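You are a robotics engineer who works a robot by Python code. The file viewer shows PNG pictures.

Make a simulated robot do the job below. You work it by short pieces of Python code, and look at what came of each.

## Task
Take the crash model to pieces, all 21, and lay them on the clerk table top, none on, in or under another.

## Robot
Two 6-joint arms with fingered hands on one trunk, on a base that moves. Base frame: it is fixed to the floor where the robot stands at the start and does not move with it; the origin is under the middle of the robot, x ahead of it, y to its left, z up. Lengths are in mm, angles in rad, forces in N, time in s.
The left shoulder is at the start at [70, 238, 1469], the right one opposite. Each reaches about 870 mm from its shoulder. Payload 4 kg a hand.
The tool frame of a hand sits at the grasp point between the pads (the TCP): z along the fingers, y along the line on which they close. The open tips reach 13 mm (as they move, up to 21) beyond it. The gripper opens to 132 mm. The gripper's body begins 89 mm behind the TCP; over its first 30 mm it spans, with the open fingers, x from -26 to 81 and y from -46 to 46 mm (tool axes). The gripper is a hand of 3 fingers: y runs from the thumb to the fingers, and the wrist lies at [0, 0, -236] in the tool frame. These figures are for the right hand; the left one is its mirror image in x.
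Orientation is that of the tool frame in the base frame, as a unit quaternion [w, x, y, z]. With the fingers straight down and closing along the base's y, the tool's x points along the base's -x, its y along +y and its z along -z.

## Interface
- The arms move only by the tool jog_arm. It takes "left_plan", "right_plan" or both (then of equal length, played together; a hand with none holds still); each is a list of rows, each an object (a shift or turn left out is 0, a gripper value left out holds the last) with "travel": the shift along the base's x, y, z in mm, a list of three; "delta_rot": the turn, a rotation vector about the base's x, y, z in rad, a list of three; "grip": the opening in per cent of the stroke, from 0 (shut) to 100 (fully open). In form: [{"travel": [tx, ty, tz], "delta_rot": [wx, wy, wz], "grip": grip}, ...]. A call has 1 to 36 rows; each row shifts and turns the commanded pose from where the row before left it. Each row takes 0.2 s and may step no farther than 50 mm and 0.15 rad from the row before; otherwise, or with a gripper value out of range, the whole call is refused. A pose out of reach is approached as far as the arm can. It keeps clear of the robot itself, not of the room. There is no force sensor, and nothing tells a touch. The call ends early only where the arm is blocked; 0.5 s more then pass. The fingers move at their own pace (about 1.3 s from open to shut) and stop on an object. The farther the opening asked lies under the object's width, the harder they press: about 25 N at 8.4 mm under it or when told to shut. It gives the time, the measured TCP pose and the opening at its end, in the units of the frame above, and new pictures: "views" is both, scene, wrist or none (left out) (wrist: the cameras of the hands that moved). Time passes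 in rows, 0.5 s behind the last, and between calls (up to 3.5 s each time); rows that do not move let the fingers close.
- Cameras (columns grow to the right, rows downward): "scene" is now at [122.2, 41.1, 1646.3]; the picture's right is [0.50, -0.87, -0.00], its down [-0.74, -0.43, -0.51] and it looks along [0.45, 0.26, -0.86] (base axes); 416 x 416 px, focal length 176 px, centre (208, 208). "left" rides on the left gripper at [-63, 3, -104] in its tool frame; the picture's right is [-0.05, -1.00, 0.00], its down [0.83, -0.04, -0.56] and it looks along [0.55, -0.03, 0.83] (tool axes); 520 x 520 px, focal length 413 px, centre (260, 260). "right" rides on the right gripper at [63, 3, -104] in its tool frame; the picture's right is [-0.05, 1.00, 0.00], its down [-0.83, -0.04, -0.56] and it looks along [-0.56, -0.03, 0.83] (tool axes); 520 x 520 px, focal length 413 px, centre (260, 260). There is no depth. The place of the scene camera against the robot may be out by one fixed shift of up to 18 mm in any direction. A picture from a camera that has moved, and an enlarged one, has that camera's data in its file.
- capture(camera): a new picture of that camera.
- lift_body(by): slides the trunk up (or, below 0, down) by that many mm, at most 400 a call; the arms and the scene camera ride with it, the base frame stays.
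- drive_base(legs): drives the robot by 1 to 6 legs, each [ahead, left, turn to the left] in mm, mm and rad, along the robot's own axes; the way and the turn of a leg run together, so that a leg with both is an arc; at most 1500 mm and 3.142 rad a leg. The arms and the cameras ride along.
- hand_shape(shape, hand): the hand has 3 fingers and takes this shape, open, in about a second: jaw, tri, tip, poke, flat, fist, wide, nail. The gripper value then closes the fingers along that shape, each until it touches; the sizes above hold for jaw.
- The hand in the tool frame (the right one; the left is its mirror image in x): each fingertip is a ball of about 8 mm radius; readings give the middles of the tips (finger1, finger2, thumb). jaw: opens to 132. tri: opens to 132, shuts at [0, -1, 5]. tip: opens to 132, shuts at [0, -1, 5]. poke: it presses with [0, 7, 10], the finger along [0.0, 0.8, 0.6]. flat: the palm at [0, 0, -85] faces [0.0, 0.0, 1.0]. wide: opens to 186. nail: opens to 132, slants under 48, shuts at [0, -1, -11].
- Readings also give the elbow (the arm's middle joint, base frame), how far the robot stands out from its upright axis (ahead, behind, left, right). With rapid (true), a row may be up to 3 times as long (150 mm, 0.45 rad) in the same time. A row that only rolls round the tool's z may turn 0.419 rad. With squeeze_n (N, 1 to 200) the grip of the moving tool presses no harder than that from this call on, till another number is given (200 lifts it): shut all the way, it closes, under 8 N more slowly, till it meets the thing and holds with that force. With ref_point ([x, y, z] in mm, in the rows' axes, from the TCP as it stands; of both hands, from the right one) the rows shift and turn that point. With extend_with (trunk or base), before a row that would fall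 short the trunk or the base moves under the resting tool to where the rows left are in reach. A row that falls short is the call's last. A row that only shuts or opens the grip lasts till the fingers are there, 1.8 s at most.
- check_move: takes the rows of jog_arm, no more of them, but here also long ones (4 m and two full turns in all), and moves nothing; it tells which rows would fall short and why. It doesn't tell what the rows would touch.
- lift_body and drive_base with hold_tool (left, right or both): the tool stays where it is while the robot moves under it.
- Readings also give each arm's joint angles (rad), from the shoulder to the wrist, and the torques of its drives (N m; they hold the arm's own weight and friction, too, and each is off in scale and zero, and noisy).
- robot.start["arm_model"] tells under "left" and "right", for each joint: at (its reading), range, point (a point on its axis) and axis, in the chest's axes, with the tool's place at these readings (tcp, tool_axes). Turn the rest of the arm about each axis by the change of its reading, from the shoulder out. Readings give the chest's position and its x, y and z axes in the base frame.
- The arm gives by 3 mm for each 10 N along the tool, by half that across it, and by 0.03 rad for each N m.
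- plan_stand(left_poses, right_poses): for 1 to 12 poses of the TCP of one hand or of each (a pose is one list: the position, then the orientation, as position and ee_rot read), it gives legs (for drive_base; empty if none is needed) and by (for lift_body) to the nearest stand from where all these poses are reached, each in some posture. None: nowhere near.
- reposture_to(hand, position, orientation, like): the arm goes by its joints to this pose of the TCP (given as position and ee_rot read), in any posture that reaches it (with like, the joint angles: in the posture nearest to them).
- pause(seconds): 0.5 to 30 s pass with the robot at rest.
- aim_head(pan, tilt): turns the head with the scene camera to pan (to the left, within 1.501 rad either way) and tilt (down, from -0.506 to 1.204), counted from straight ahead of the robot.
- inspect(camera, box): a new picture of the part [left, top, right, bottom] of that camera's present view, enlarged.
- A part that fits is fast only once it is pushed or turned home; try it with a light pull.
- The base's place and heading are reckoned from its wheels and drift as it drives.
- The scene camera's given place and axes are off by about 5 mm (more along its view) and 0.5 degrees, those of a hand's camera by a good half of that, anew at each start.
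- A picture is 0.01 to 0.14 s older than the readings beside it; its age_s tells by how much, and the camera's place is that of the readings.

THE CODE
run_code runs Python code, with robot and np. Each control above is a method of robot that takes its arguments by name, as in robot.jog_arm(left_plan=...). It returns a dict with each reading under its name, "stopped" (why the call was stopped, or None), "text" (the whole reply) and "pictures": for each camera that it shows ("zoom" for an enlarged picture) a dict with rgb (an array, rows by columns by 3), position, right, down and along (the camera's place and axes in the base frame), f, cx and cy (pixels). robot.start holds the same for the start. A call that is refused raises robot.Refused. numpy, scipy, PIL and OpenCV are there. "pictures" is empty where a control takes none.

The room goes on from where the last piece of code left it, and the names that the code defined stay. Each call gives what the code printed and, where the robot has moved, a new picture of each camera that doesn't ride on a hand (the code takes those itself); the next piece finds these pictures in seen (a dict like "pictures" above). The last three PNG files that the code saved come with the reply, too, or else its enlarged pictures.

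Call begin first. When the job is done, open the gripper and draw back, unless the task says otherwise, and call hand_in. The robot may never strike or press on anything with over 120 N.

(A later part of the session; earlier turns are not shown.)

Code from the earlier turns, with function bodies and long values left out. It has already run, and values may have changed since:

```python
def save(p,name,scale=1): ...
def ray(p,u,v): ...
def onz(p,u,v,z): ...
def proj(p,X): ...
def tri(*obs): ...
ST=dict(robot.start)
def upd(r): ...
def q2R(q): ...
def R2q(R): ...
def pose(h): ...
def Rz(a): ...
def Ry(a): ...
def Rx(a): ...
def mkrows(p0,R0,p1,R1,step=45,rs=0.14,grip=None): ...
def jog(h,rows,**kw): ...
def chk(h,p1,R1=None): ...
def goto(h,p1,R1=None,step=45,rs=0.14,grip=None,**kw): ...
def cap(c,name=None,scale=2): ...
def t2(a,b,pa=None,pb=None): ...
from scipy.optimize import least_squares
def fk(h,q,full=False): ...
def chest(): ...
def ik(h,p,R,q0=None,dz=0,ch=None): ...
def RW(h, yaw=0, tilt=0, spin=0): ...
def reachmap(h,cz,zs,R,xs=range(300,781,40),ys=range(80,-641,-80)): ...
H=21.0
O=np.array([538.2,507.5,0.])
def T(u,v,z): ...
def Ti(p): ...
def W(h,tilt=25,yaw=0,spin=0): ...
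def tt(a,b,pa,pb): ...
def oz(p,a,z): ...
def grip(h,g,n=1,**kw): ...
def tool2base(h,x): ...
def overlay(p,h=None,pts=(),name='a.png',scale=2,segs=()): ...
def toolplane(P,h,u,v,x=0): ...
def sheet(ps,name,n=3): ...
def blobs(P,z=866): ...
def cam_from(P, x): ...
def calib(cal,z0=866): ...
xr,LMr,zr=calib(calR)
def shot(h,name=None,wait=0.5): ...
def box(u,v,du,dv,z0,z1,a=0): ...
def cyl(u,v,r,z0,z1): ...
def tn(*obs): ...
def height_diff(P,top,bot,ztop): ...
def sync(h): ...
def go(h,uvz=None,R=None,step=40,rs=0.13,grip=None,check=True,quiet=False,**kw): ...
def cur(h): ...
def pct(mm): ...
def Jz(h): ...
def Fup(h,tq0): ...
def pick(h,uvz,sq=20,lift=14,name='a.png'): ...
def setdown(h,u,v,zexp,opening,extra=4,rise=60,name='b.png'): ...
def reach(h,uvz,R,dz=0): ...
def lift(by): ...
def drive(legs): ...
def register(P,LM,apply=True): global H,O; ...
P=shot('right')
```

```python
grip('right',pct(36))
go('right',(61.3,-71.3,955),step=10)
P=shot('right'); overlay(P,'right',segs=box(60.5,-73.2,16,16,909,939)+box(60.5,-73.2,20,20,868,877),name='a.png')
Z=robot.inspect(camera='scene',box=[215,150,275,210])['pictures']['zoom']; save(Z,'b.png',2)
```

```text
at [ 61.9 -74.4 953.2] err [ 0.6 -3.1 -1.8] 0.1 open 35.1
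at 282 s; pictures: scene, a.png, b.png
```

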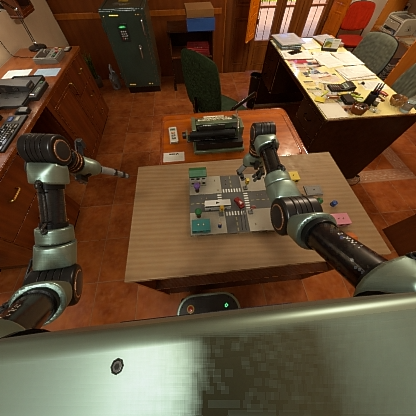

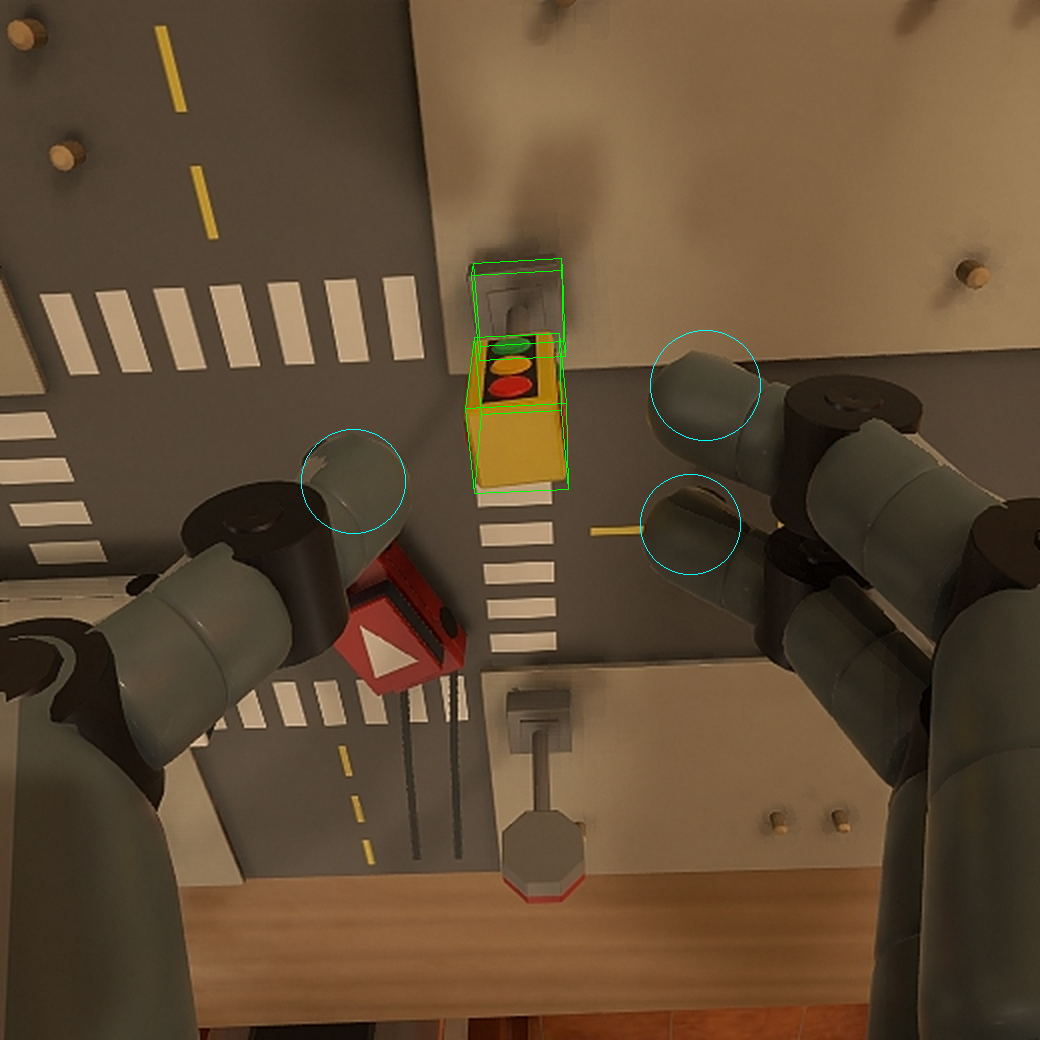

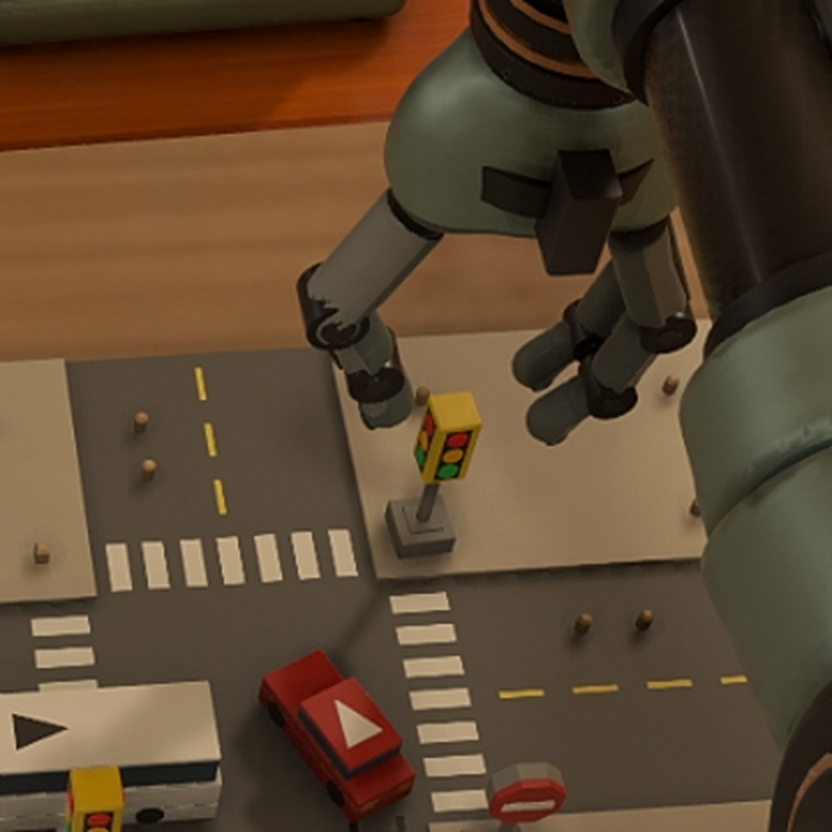

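```python
go('right',(61.8,-70.8,928),step=8)
for g in (20,14,10):
    grip('right',pct(g),squeeze_n=200); print(g,ST['right_opening'],ST['right_fingertips'])
P=shot('right','a.png')
```

```text
at [ 61.6 -73.8 927.2] err [-0.2 -3.  -0.8] 0.3 open 35.1
20 20.1 [[11.7, 16.6, 5.3], [-12.5, 16.9, 4.9], [0.8, -18.4, 3.9]]
14 15.5 [[11.7, 14.5, 3.0], [-12.2, 13.0, 4.2], [-0.6, -13.0, 3.2]]
10 13.0 [[12.2, 14.1, 4.8], [-11.4, 8.9, 3.8], [0.4, -12.3, 1.9]]
at 286 s; pictures: scene, a.png
```

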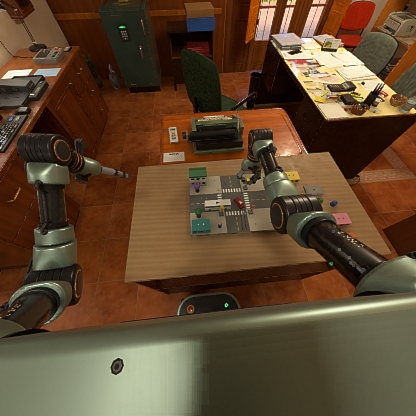

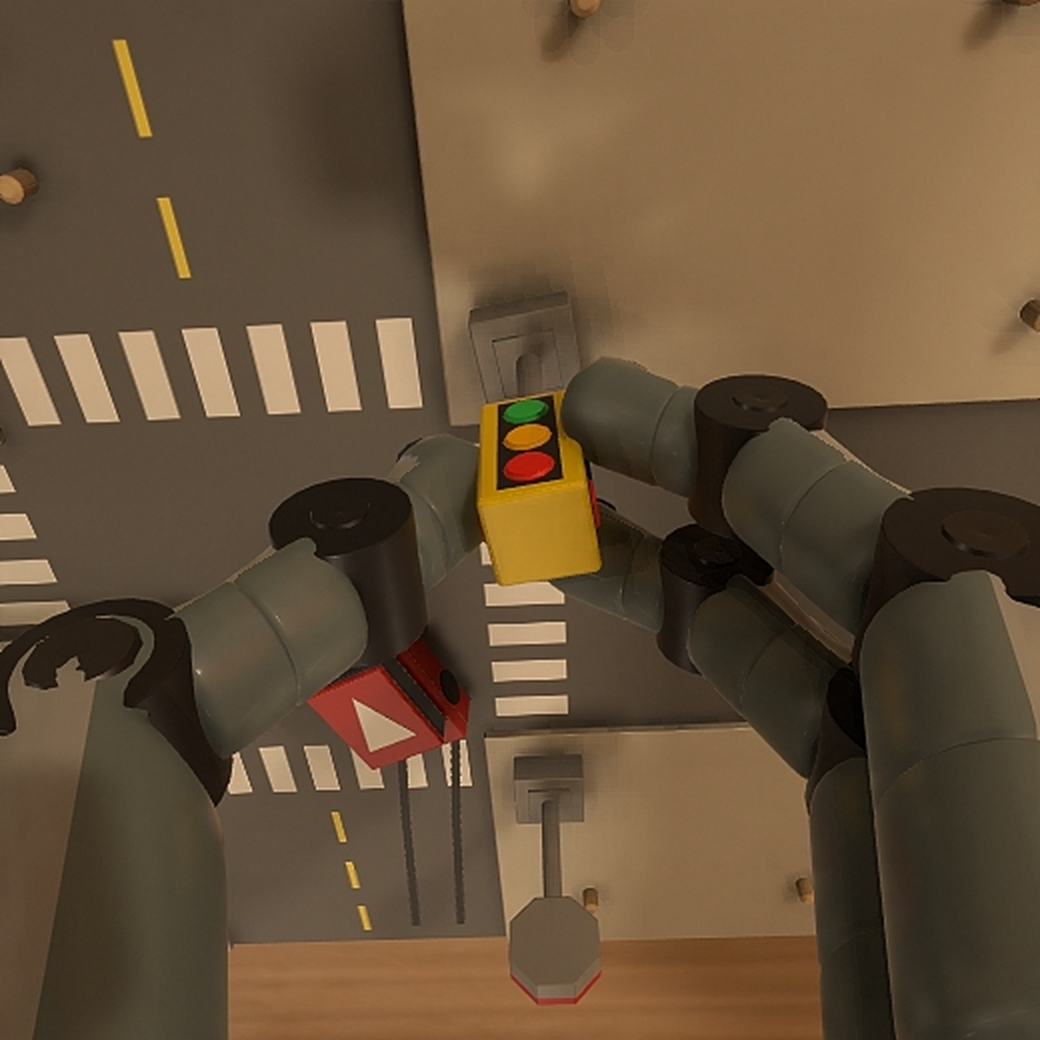

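```python
print([oz(P,a,939) for a in [(478,500),(588,484),(602,570),(500,584)]],Ti(P['tp']))
grip('right',pct(26))
go('right',(64.8,-70.3,928),step=3)
for g in (18,13,9):
    grip('right',pct(g)); print(g,ST['right_opening'],ST['right_fingertips'])
P=shot('right','a.png')
```

```text
[array([ 69.9, -67.1, 939. ]), array([ 71.6, -81.6, 939. ]), array([ 57.5, -83.4, 939. ]), array([ 55.8, -69.1, 939. ])] [ 61.9 -73.5 927.6]
at [ 64.4 -73.1 927. ] err [-0.4 -2.8 -1. ] 0.2 open 25.6
18 16.7 [[12.6, 12.0, 3.8], [-12.6, 15.1, 3.7], [0.1, -11.9, 2.6]]
13 12.8 [[12.1, 8.1, 3.5], [-11.1, 15.5, 5.0], [0.3, -11.9, 3.1]]
9 11.4 [[12.3, 7.3, 3.1], [-12.3, 15.2, 5.6], [-0.4, -11.1, 3.3]]
at 291 s; pictures: scene, a.png
```

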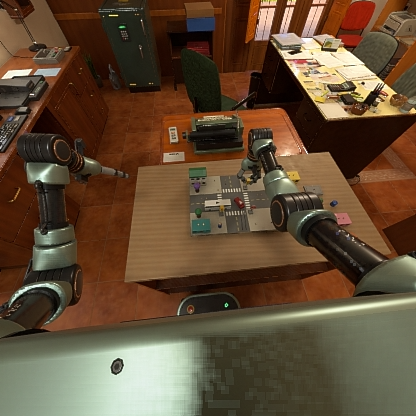

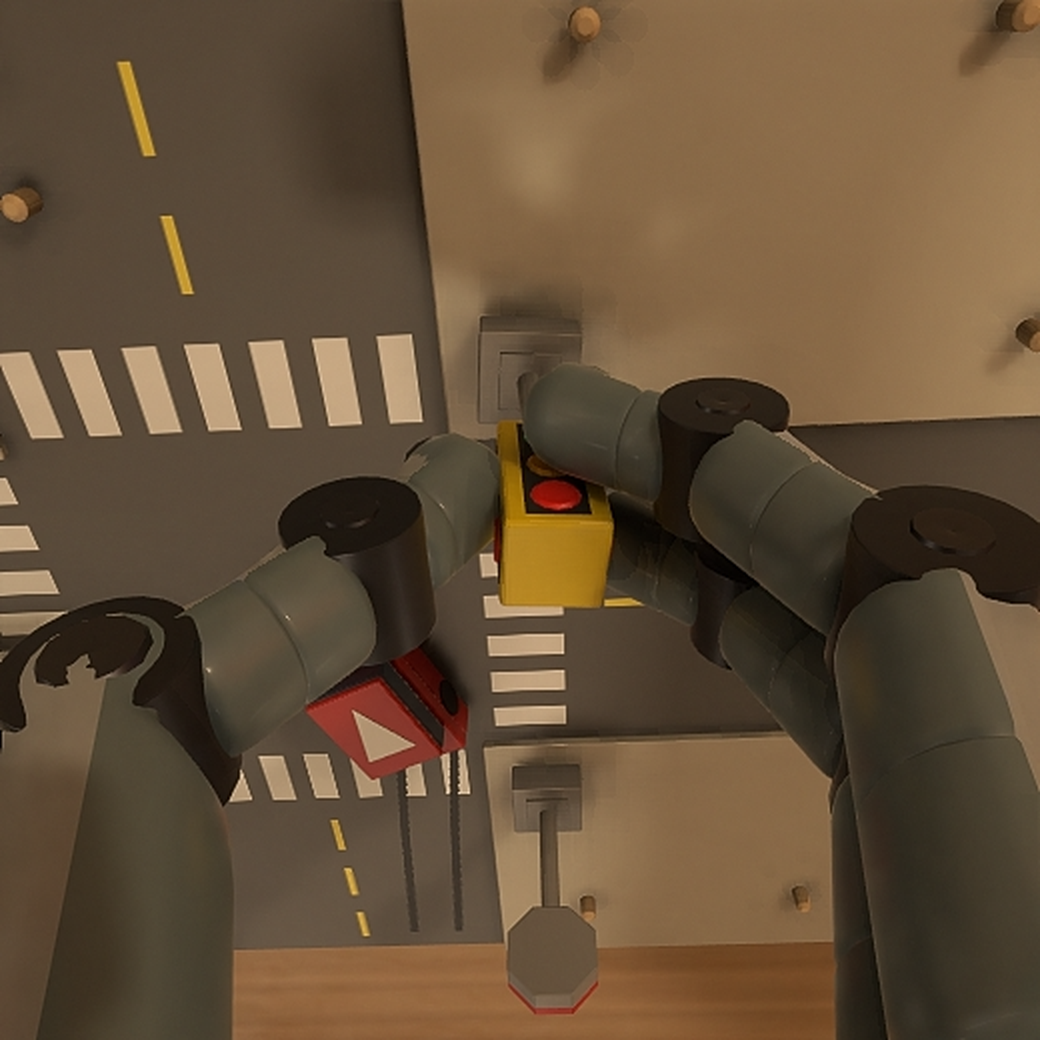

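```python
grip('right',pct(34))
go('right',(62.6,-70.5,928),step=3)
go('right',(62.6,-70.5,888),step=8)
tq0=np.array(ST['right_joint torques'])
for z in (885,883.5,882,880.5):
    go('right',(62.6,-70.5,z),check=False); F=Fup('right',tq0); print(z,F)
    if F>2.2: break
P=shot('right'); overlay(P,'right',segs=box(60.5,-73.2,20,20,868,878),name='a.png')
```

```text
at [ 64.1 -74.4 926. ] err [ 1.5 -3.9 -2. ] 0.1 open 32.9
at [ 64.3 -73.1 888.2] err [ 1.7 -2.6  0.2] 0.1 open 32.9
at [ 62.9 -71.7 882.5] err [ 0.3 -1.2 -2.5] 0.2 open 33.2
885 0.406975066977406
at [ 63.1 -71.9 882.1] err [ 0.5 -1.4 -1.4] 0.1 open 33.7
883.5 2.336340843238181
at 297 s; pictures: scene, a.png
```

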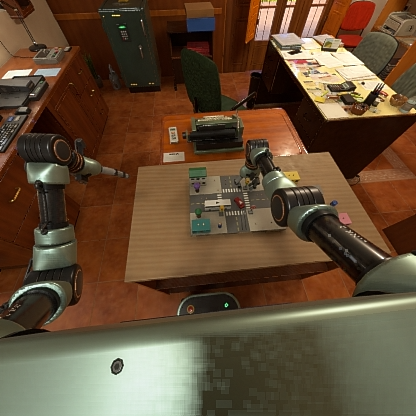

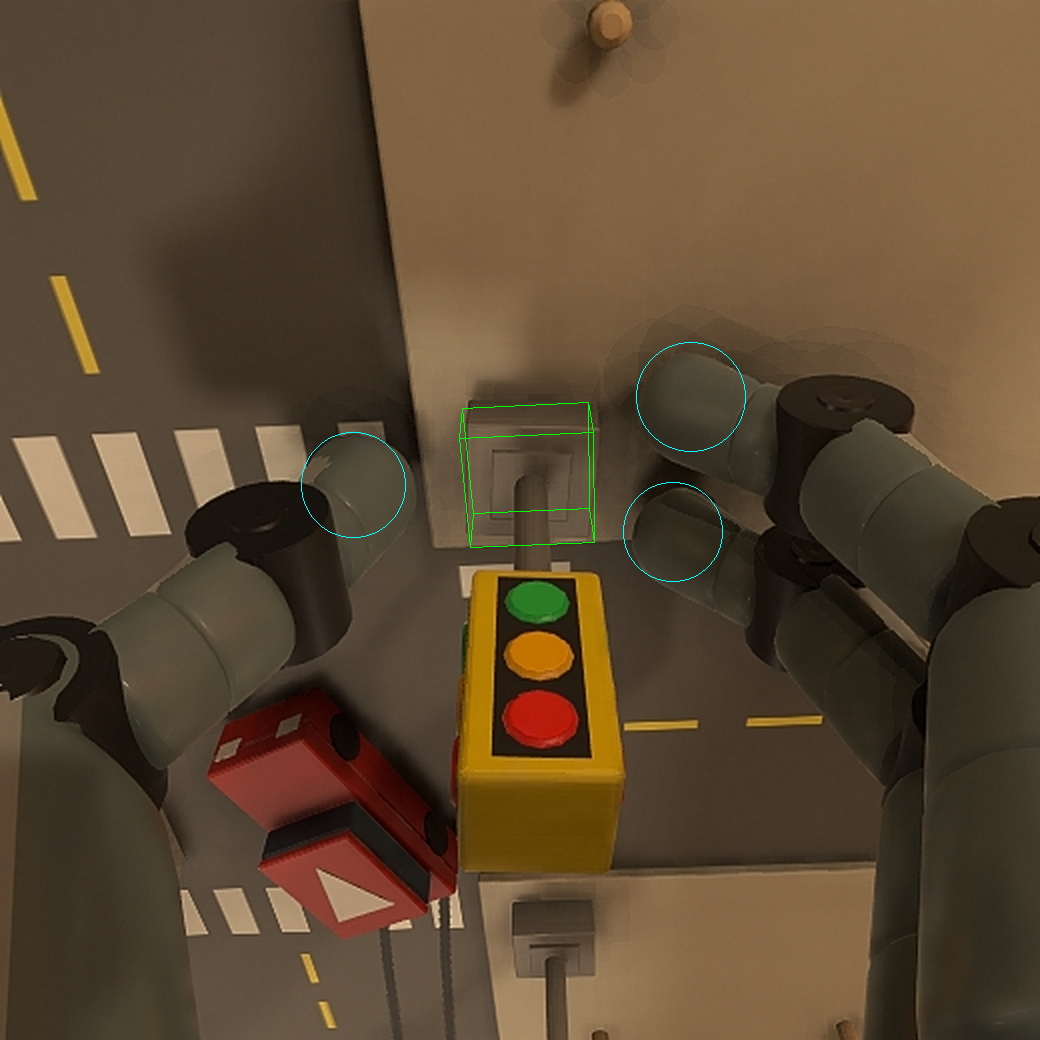

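```python
go('right',(62.4,-71.8,884.2),check=False)
grip('right',pct(22),squeeze_n=14); print(ST['right_opening'],ST['right_fingertips'])
grip('right',0); print(ST['right_opening'],ST['right_fingertips'])
P=shot('right','a.png')
```

```text
at [ 63.1 -72.3 882.5] err [ 0.7 -0.5 -1.7] 0.2 open 32.8
21.5 [[12.1, 18.6, 5.5], [-12.7, 18.9, 7.6], [-0.1, -19.9, 4.0]]
14.3 [[11.8, 14.1, 6.4], [-12.5, 14.3, 5.1], [-0.8, -16.9, 3.5]]
at 300 s; pictures: scene, a.png
```

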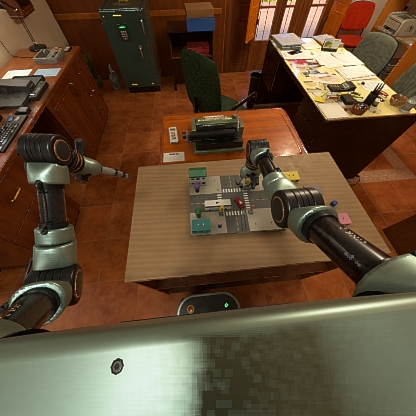

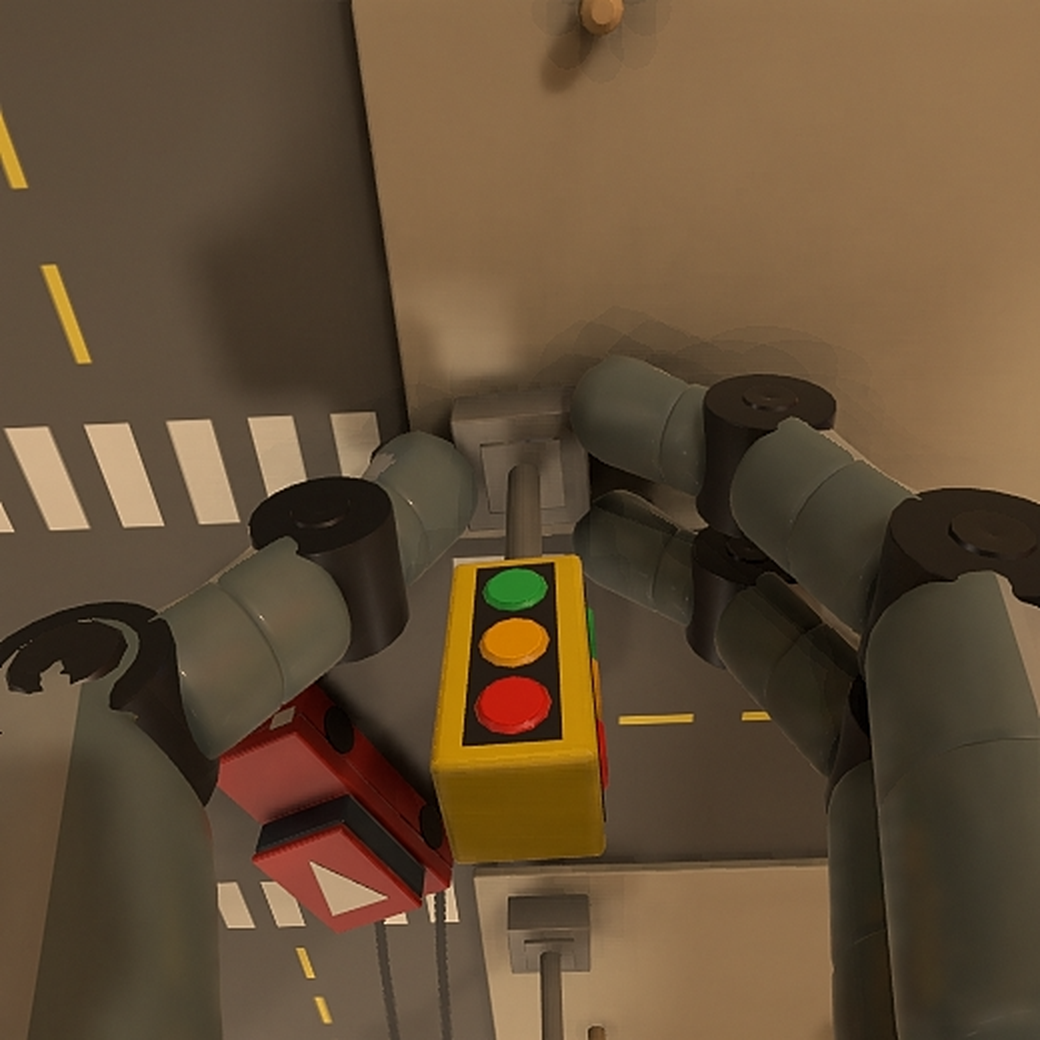

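```python
tq0=np.array(ST['right_joint torques'])
go('right',(62.4,-71.8,898),step=1.5); print(Fup('right',tq0),ST['right_fingertips'])
P=shot('right','a.png')
```

```text
at [ 62.1 -75.1 896.6] err [-0.3 -3.3 -1.4] 0.3 open 11.2
-0.26826277788713193 [[11.9, 11.5, 4.6], [-12.2, 10.9, 3.8], [0.3, -10.7, 1.8]]
at 303 s; pictures: scene, a.png
```

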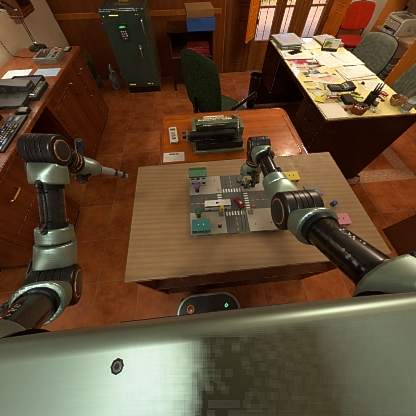

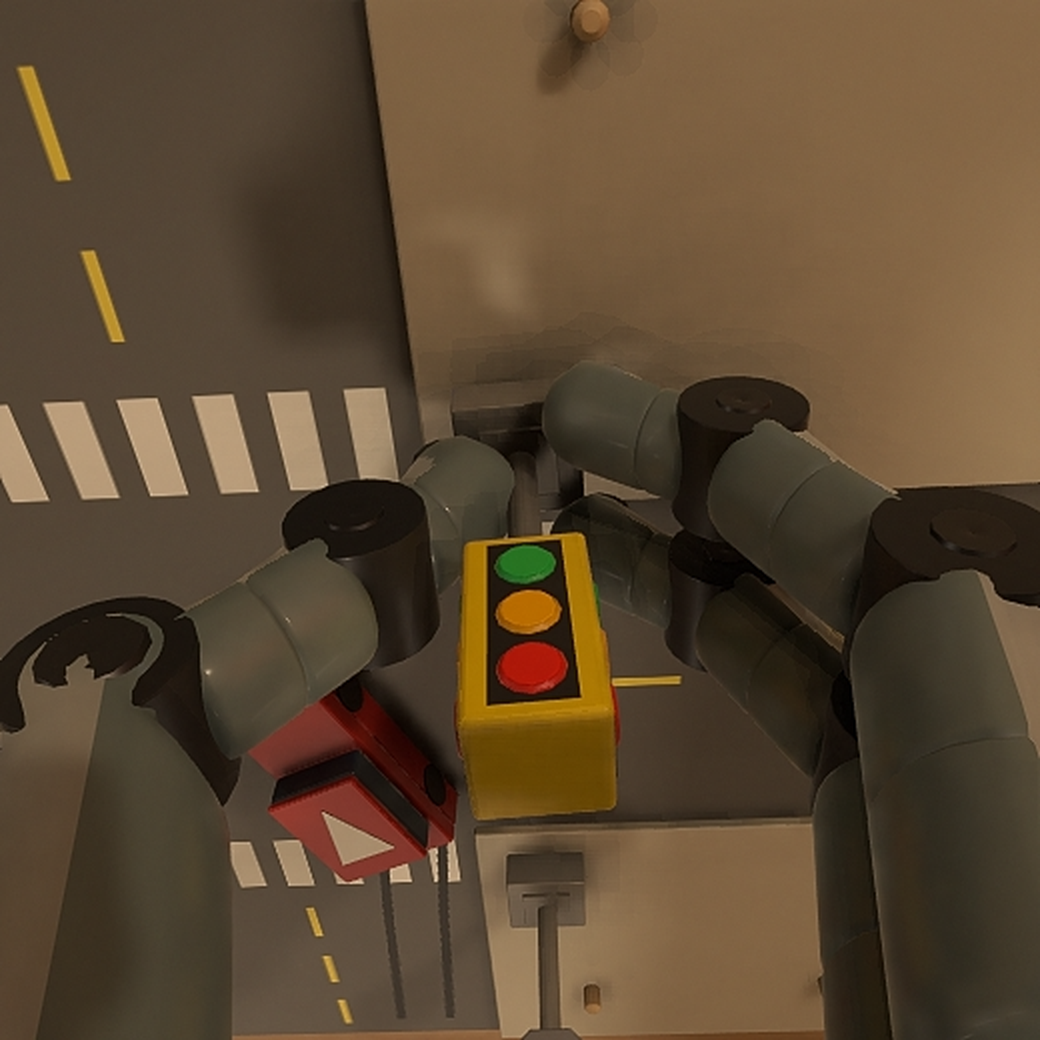

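```python
P=shot('right'); print(ST['right_opening'],ST['right_fingertips'])
overlay(P,'right',segs=box(62,-73.8,20,20,868,877)+box(62,-73.8,14.5,14.5,908,937),name='a.png')
Z=robot.inspect(camera='scene',box=[225,160,265,200])['pictures']['zoom']; save(Z,'b.png',2)
```

```text
11.2 [[11.9, 11.5, 4.6], [-12.2, 10.9, 3.8], [0.3, -10.7, 1.8]]
at 304 s; pictures: scene, a.png, b.png
```

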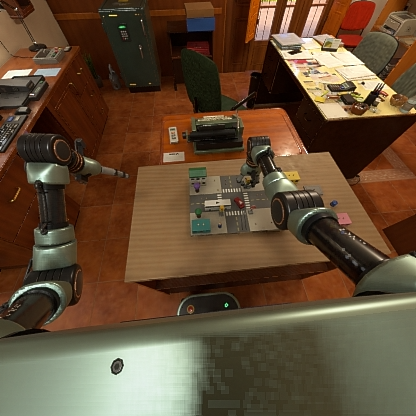

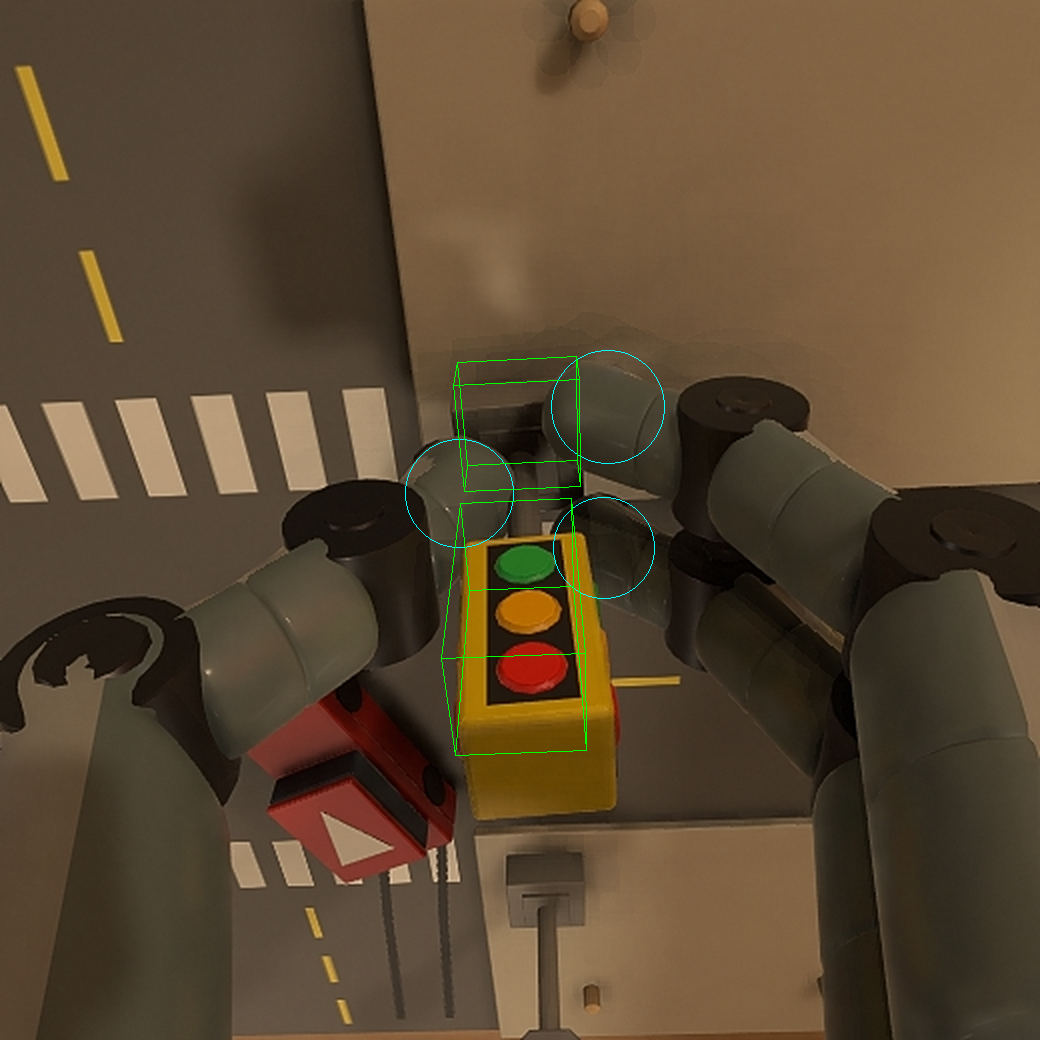

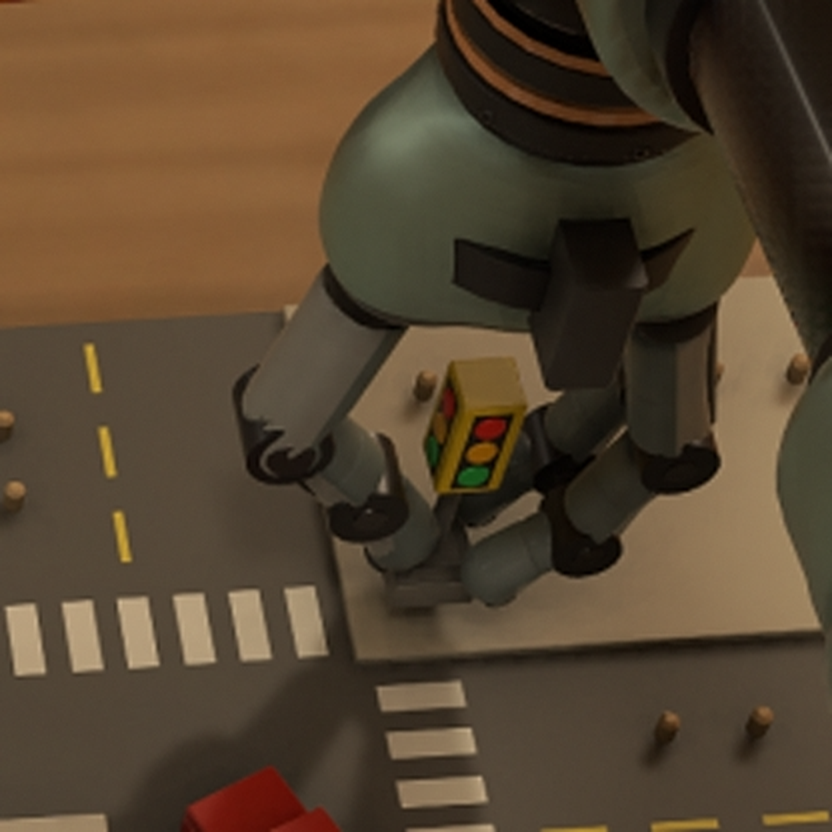

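```python
go('right',(62.4,-71.8,912),step=1.5); print(Fup('right',tq0),ST['right_fingertips'])
P1=shot('right')
go('right',(62.4,-71.8,935),step=4); print(Fup('right',tq0),ST['right_fingertips'])
P2=shot('right'); sheet([P1,P2],'a.png',2)
Z=robot.inspect(camera='scene',box=[225,155,265,195])['pictures']['zoom']; save(Z,'b.png',2)
```

```text
at [ 61.1 -73.7 911.2] err [-1.3 -1.9 -0.8] 0.1 open 11.2
-1.1803647503053134 [[11.9, 11.5, 4.6], [-12.2, 10.9, 3.8], [0.3, -10.7, 1.8]]
at [ 62.2 -75.4 934.1] err [-0.2 -3.6 -0.9] 0.2 open 11.2
-0.9775424439957205 [[11.9, 11.5, 4.6], [-12.2, 10.9, 3.8], [0.3, -10.7, 1.8]]
at 309 s; pictures: scene, a.png, b.png
```

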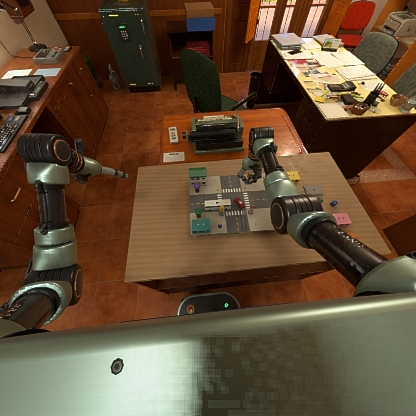

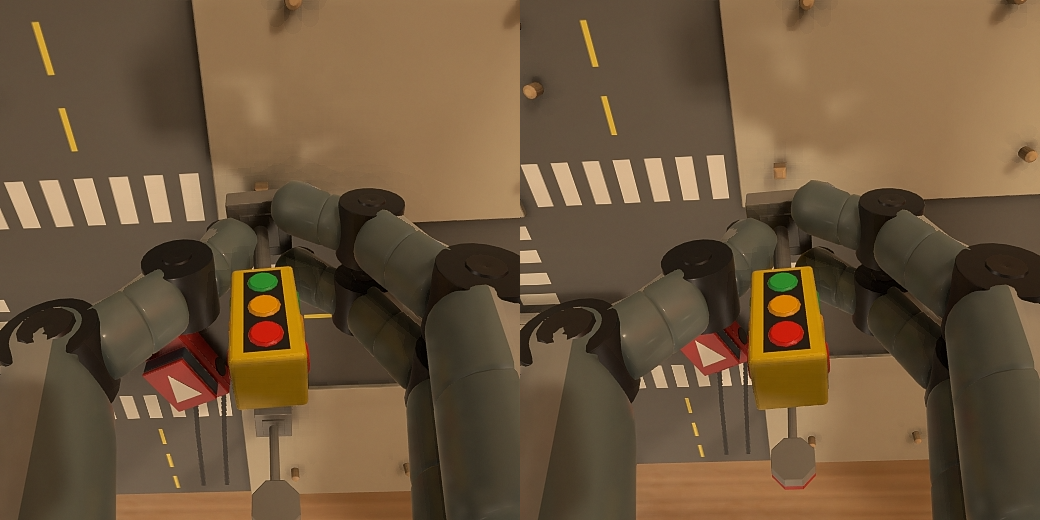

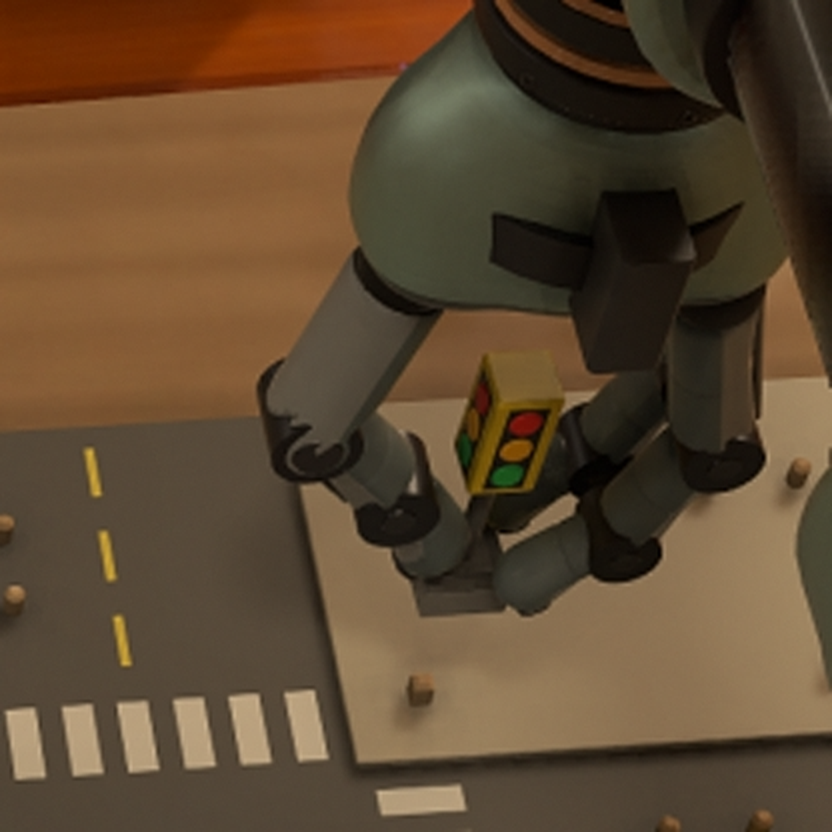

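```python
go('right',(20,-180,930),step=15)
go('right',(-150,-320,915),step=18)
print(ST['right_fingertips'])
setdown('right',-150,-320,872,36,extra=9,rise=100);
```

```text
at [  20.2 -183.8  928.9] err [ 0.2 -3.8 -1.1] 0.3 open 11.2
at [-149.9 -322.2  914.1] err [ 0.1 -2.2 -0.9] 0.2 open 11.2
[[11.9, 11.5, 4.6], [-12.2, 10.9, 3.8], [0.3, -10.7, 1.8]]
at [-148.4 -322.2  869.3] err [ 1.6 -2.2 -3.2] 0.2 open 11.2
[(875.5, 874.7, -1.2), (874.0, 871.8, -0.4), (872.5, 869.3, -0.1), (871.0, 869.1, 2.6)] open 11.3
at 322 s; pictures: scene, b.png
```

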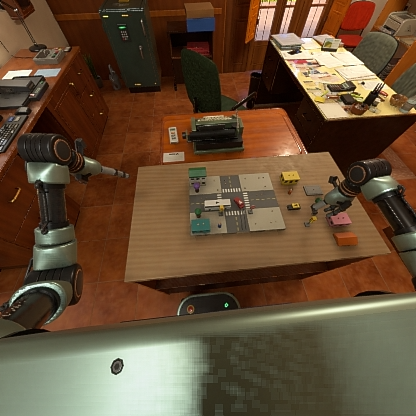

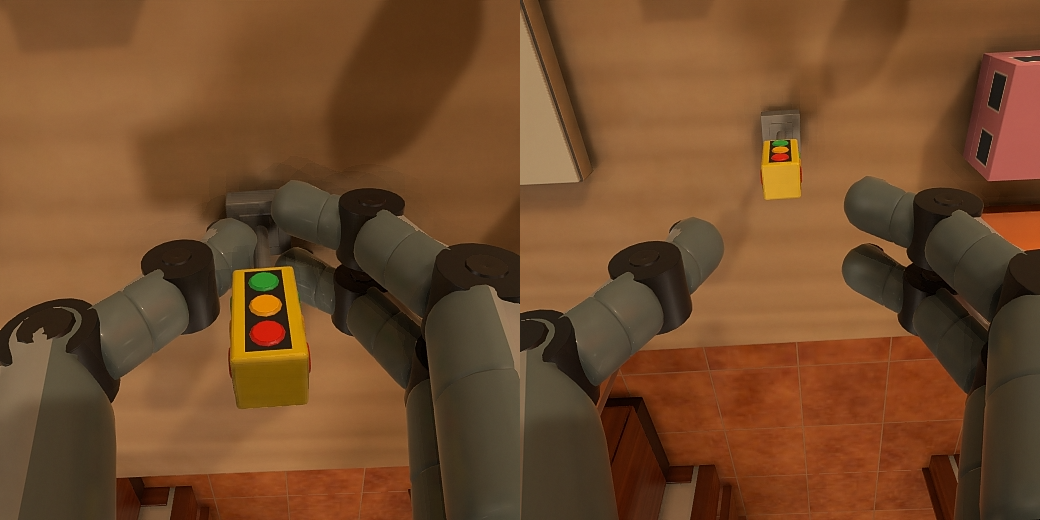

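```python
go('right',(-75,-200,980),W('right',0,0,45),grip=pct(30))
go('right',(-75,-71,975),W('right',0,0,90))
go('right',(-75,-71,952),step=12)
P=shot('right'); overlay(P,'right',segs=box(-75.5,-72.5,7,23,909,932)+box(-74,-72.5,20,20,868,877),name='a.png')
```

```text
at [ -74.6 -201.5  977.9] err [ 0.4 -1.5 -2.1] 0.3 open 29.7
at [-74.7 -74.5 975. ] err [ 0.3 -3.5  0. ] 0.1 open 29.7
at [-76.1 -74.3 950.7] err [-1.1 -3.3 -1.3] 0.1 open 29.7
at 328 s; pictures: scene, a.png
```

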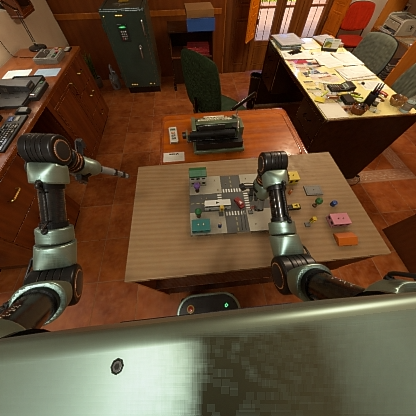

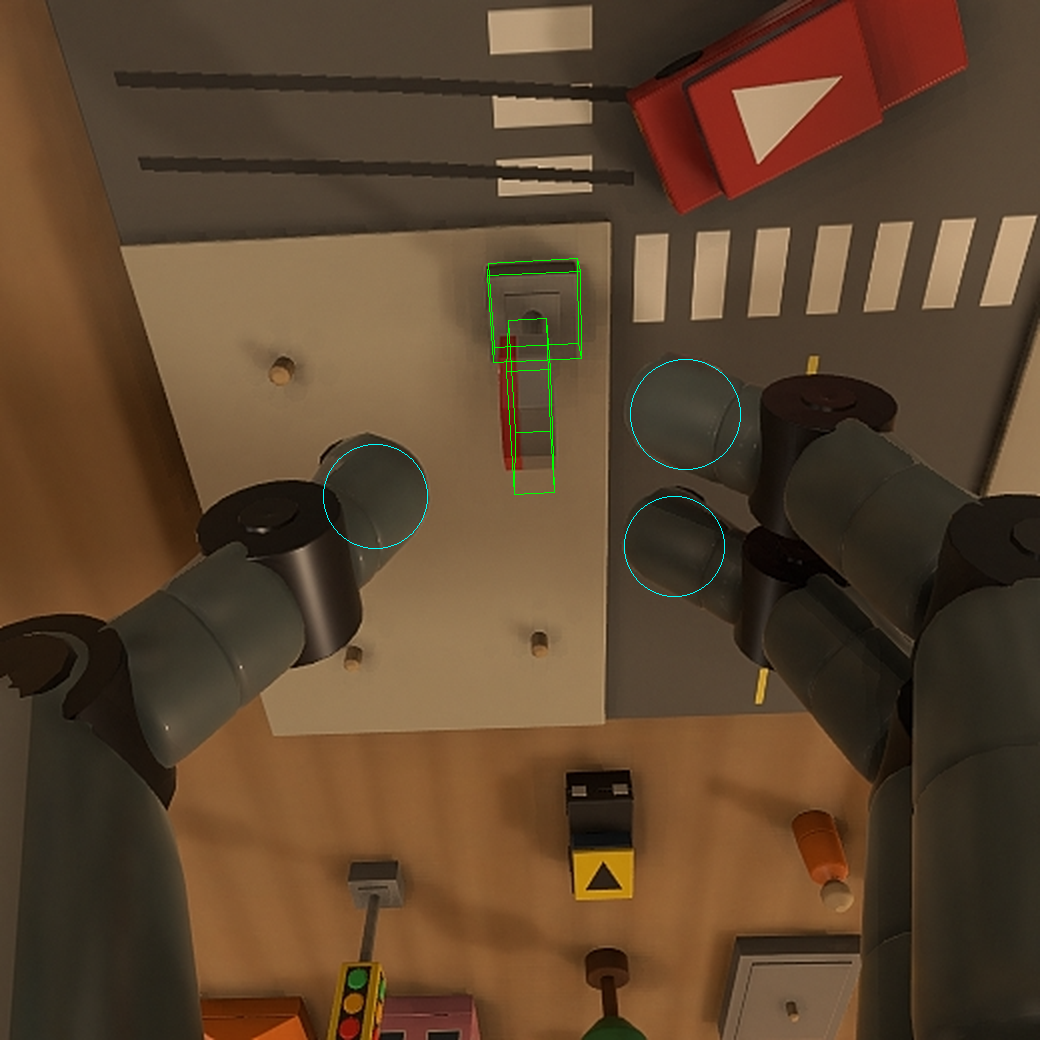

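```python
go('right',(-75.5,-68.5,927),step=8)
P1=shot('right')
grip('right',pct(12),squeeze_n=12); print(ST['right_opening'],ST['right_fingertips'])
grip('right',0); print(ST['right_opening'],ST['right_fingertips'])
P2=shot('right'); sheet([P1,P2],'a.png',2)
```

```text
at [-74.1 -69.7 927. ] err [ 1.4 -1.2  0. ] 0.1 open 29.7
12.6 [[12.4, 14.8, 4.9], [-12.3, 12.9, 4.4], [0.0, -15.0, 4.4]]
4.7 [[12.0, 10.2, 5.7], [-12.0, 9.7, 5.1], [-0.8, -10.5, 3.9]]
at 332 s; pictures: scene, a.png
```

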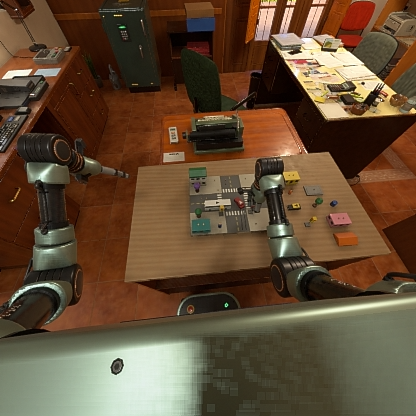

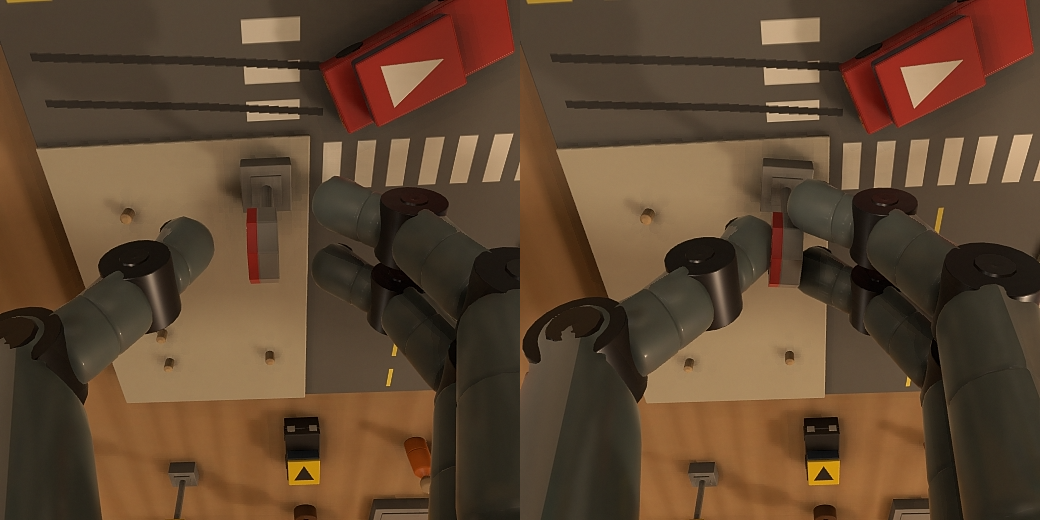

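```python
tq0=np.array(ST['right_joint torques'])
go('right',(-75.5,-68.5,941),step=1.5); print(Fup('right',tq0),ST['right_fingertips'])
P1=shot('right'); sheet([P2,P1],'a.png',2)
```

```text
at [-75.5 -71.2 941.1] err [-0.  -2.7  0.1] 0.2 open 0.5
1.6592947513444798 [[13.4, 2.2, 2.6], [-12.3, 7.0, 3.2], [0.4, -3.9, 1.4]]
at 335 s; pictures: scene, a.png
```

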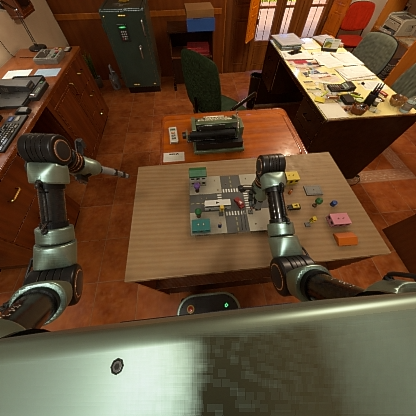

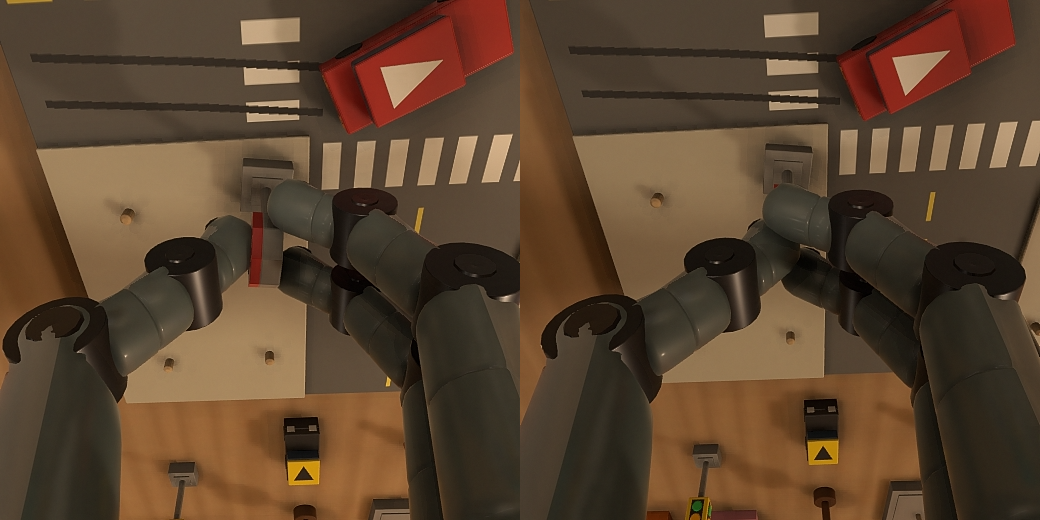

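```python
grip('right',pct(30))
go('right',(-75.5,-68.5,975),step=12)
P1=shot('right')
upd(robot.hand_shape(shape='nail',hand='right')); ps=[P1]
for g in (48,32,20,10):
    grip('right',pct(g)); print(g,ST['right_opening'],ST['right_fingertips']); ps.append(shot('right',wait=0))
sheet(ps,'a.png',3)
```

```text
at [-75.8 -71.8 973.8] err [-0.3 -3.3 -1.2] 0.1 open 31.1
48 48.1 [[12.7, 31.2, -11.0], [-11.4, 31.3, -9.5], [1.0, -33.1, -10.5]]
32 31.6 [[11.6, 23.0, -10.7], [-11.5, 23.1, -11.5], [0.5, -25.6, -12.3]]
20 19.7 [[12.0, 18.2, -11.1], [-12.2, 17.3, -10.8], [-0.5, -18.7, -11.6]]
10 9.6 [[11.7, 12.1, -12.2], [-11.7, 12.2, -11.9], [-0.7, -12.6, -12.8]]
at 346 s; pictures: scene, a.png
```

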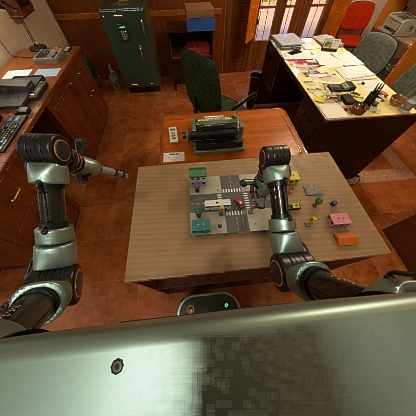

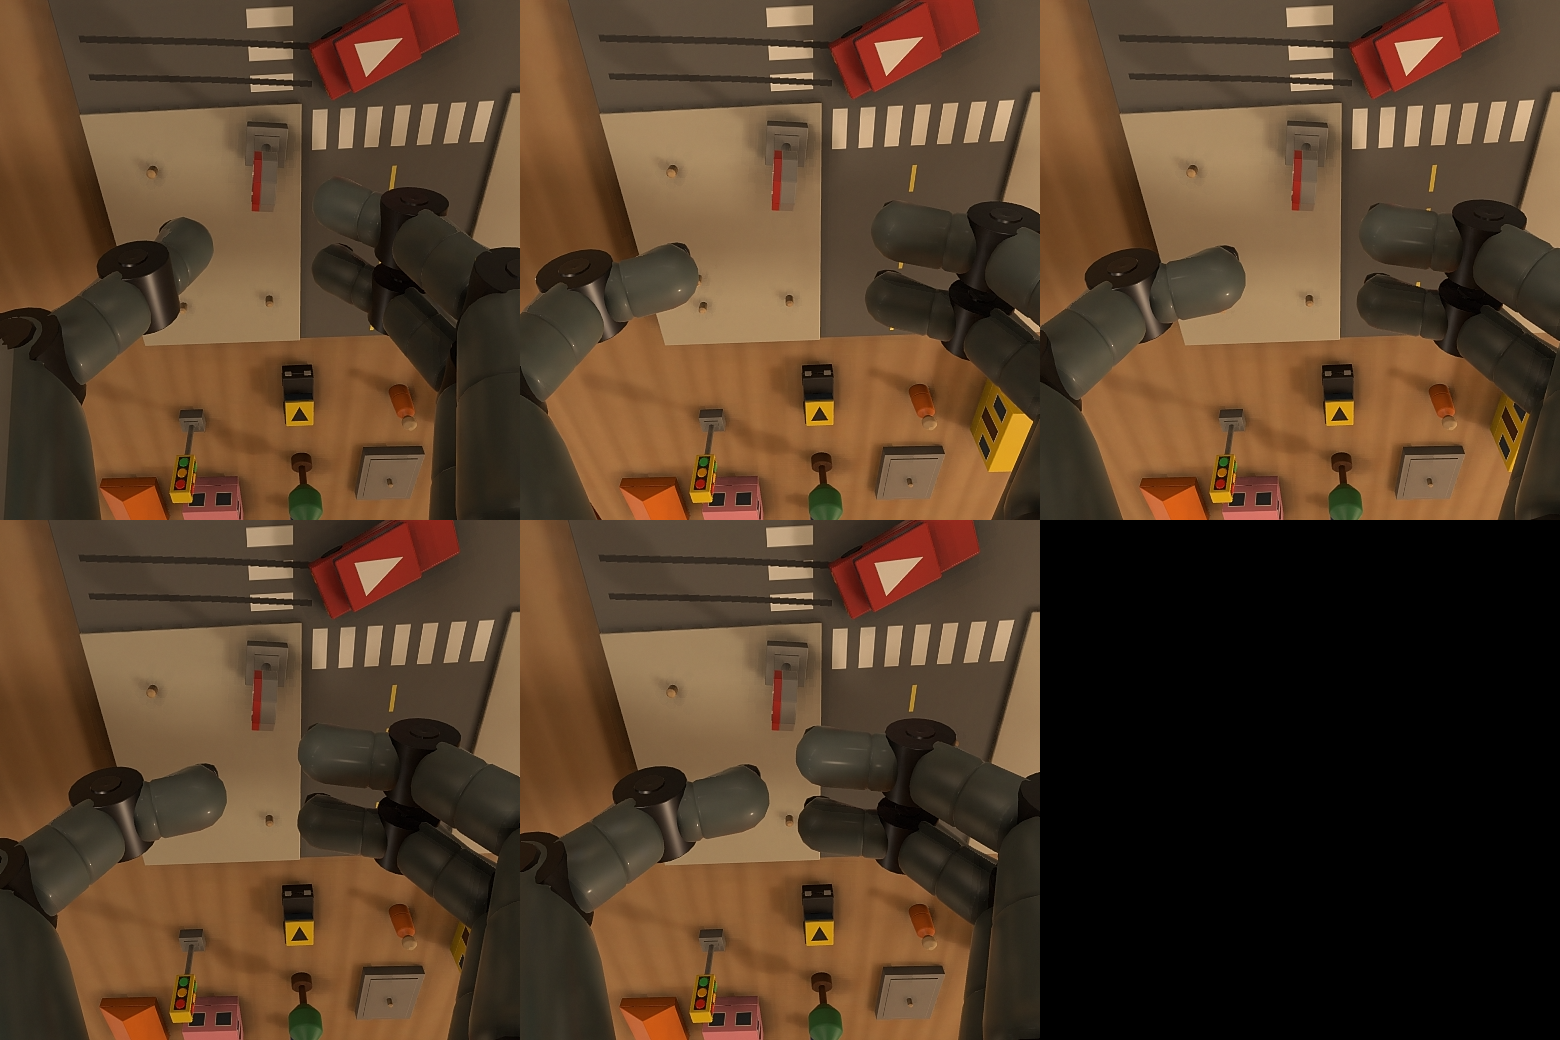

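```python
upd(robot.hand_shape(shape='jaw',hand='right')); grip('right',pct(34))
go('right',(-74,-68.8,950),step=12)
go('right',(-74,-68.8,888),step=10)
P=shot('right'); overlay(P,'right',segs=box(-74,-72,20,20,868,877),name='a.png')
```

```text
at [-74.5 -71.5 947.4] err [-0.5 -2.7 -2.6] 0.1 open 32.7
at [-74.  -70.8 887.8] err [ 0.  -2.  -0.2] 0.1 open 32.7
at 352 s; pictures: scene, a.png
```

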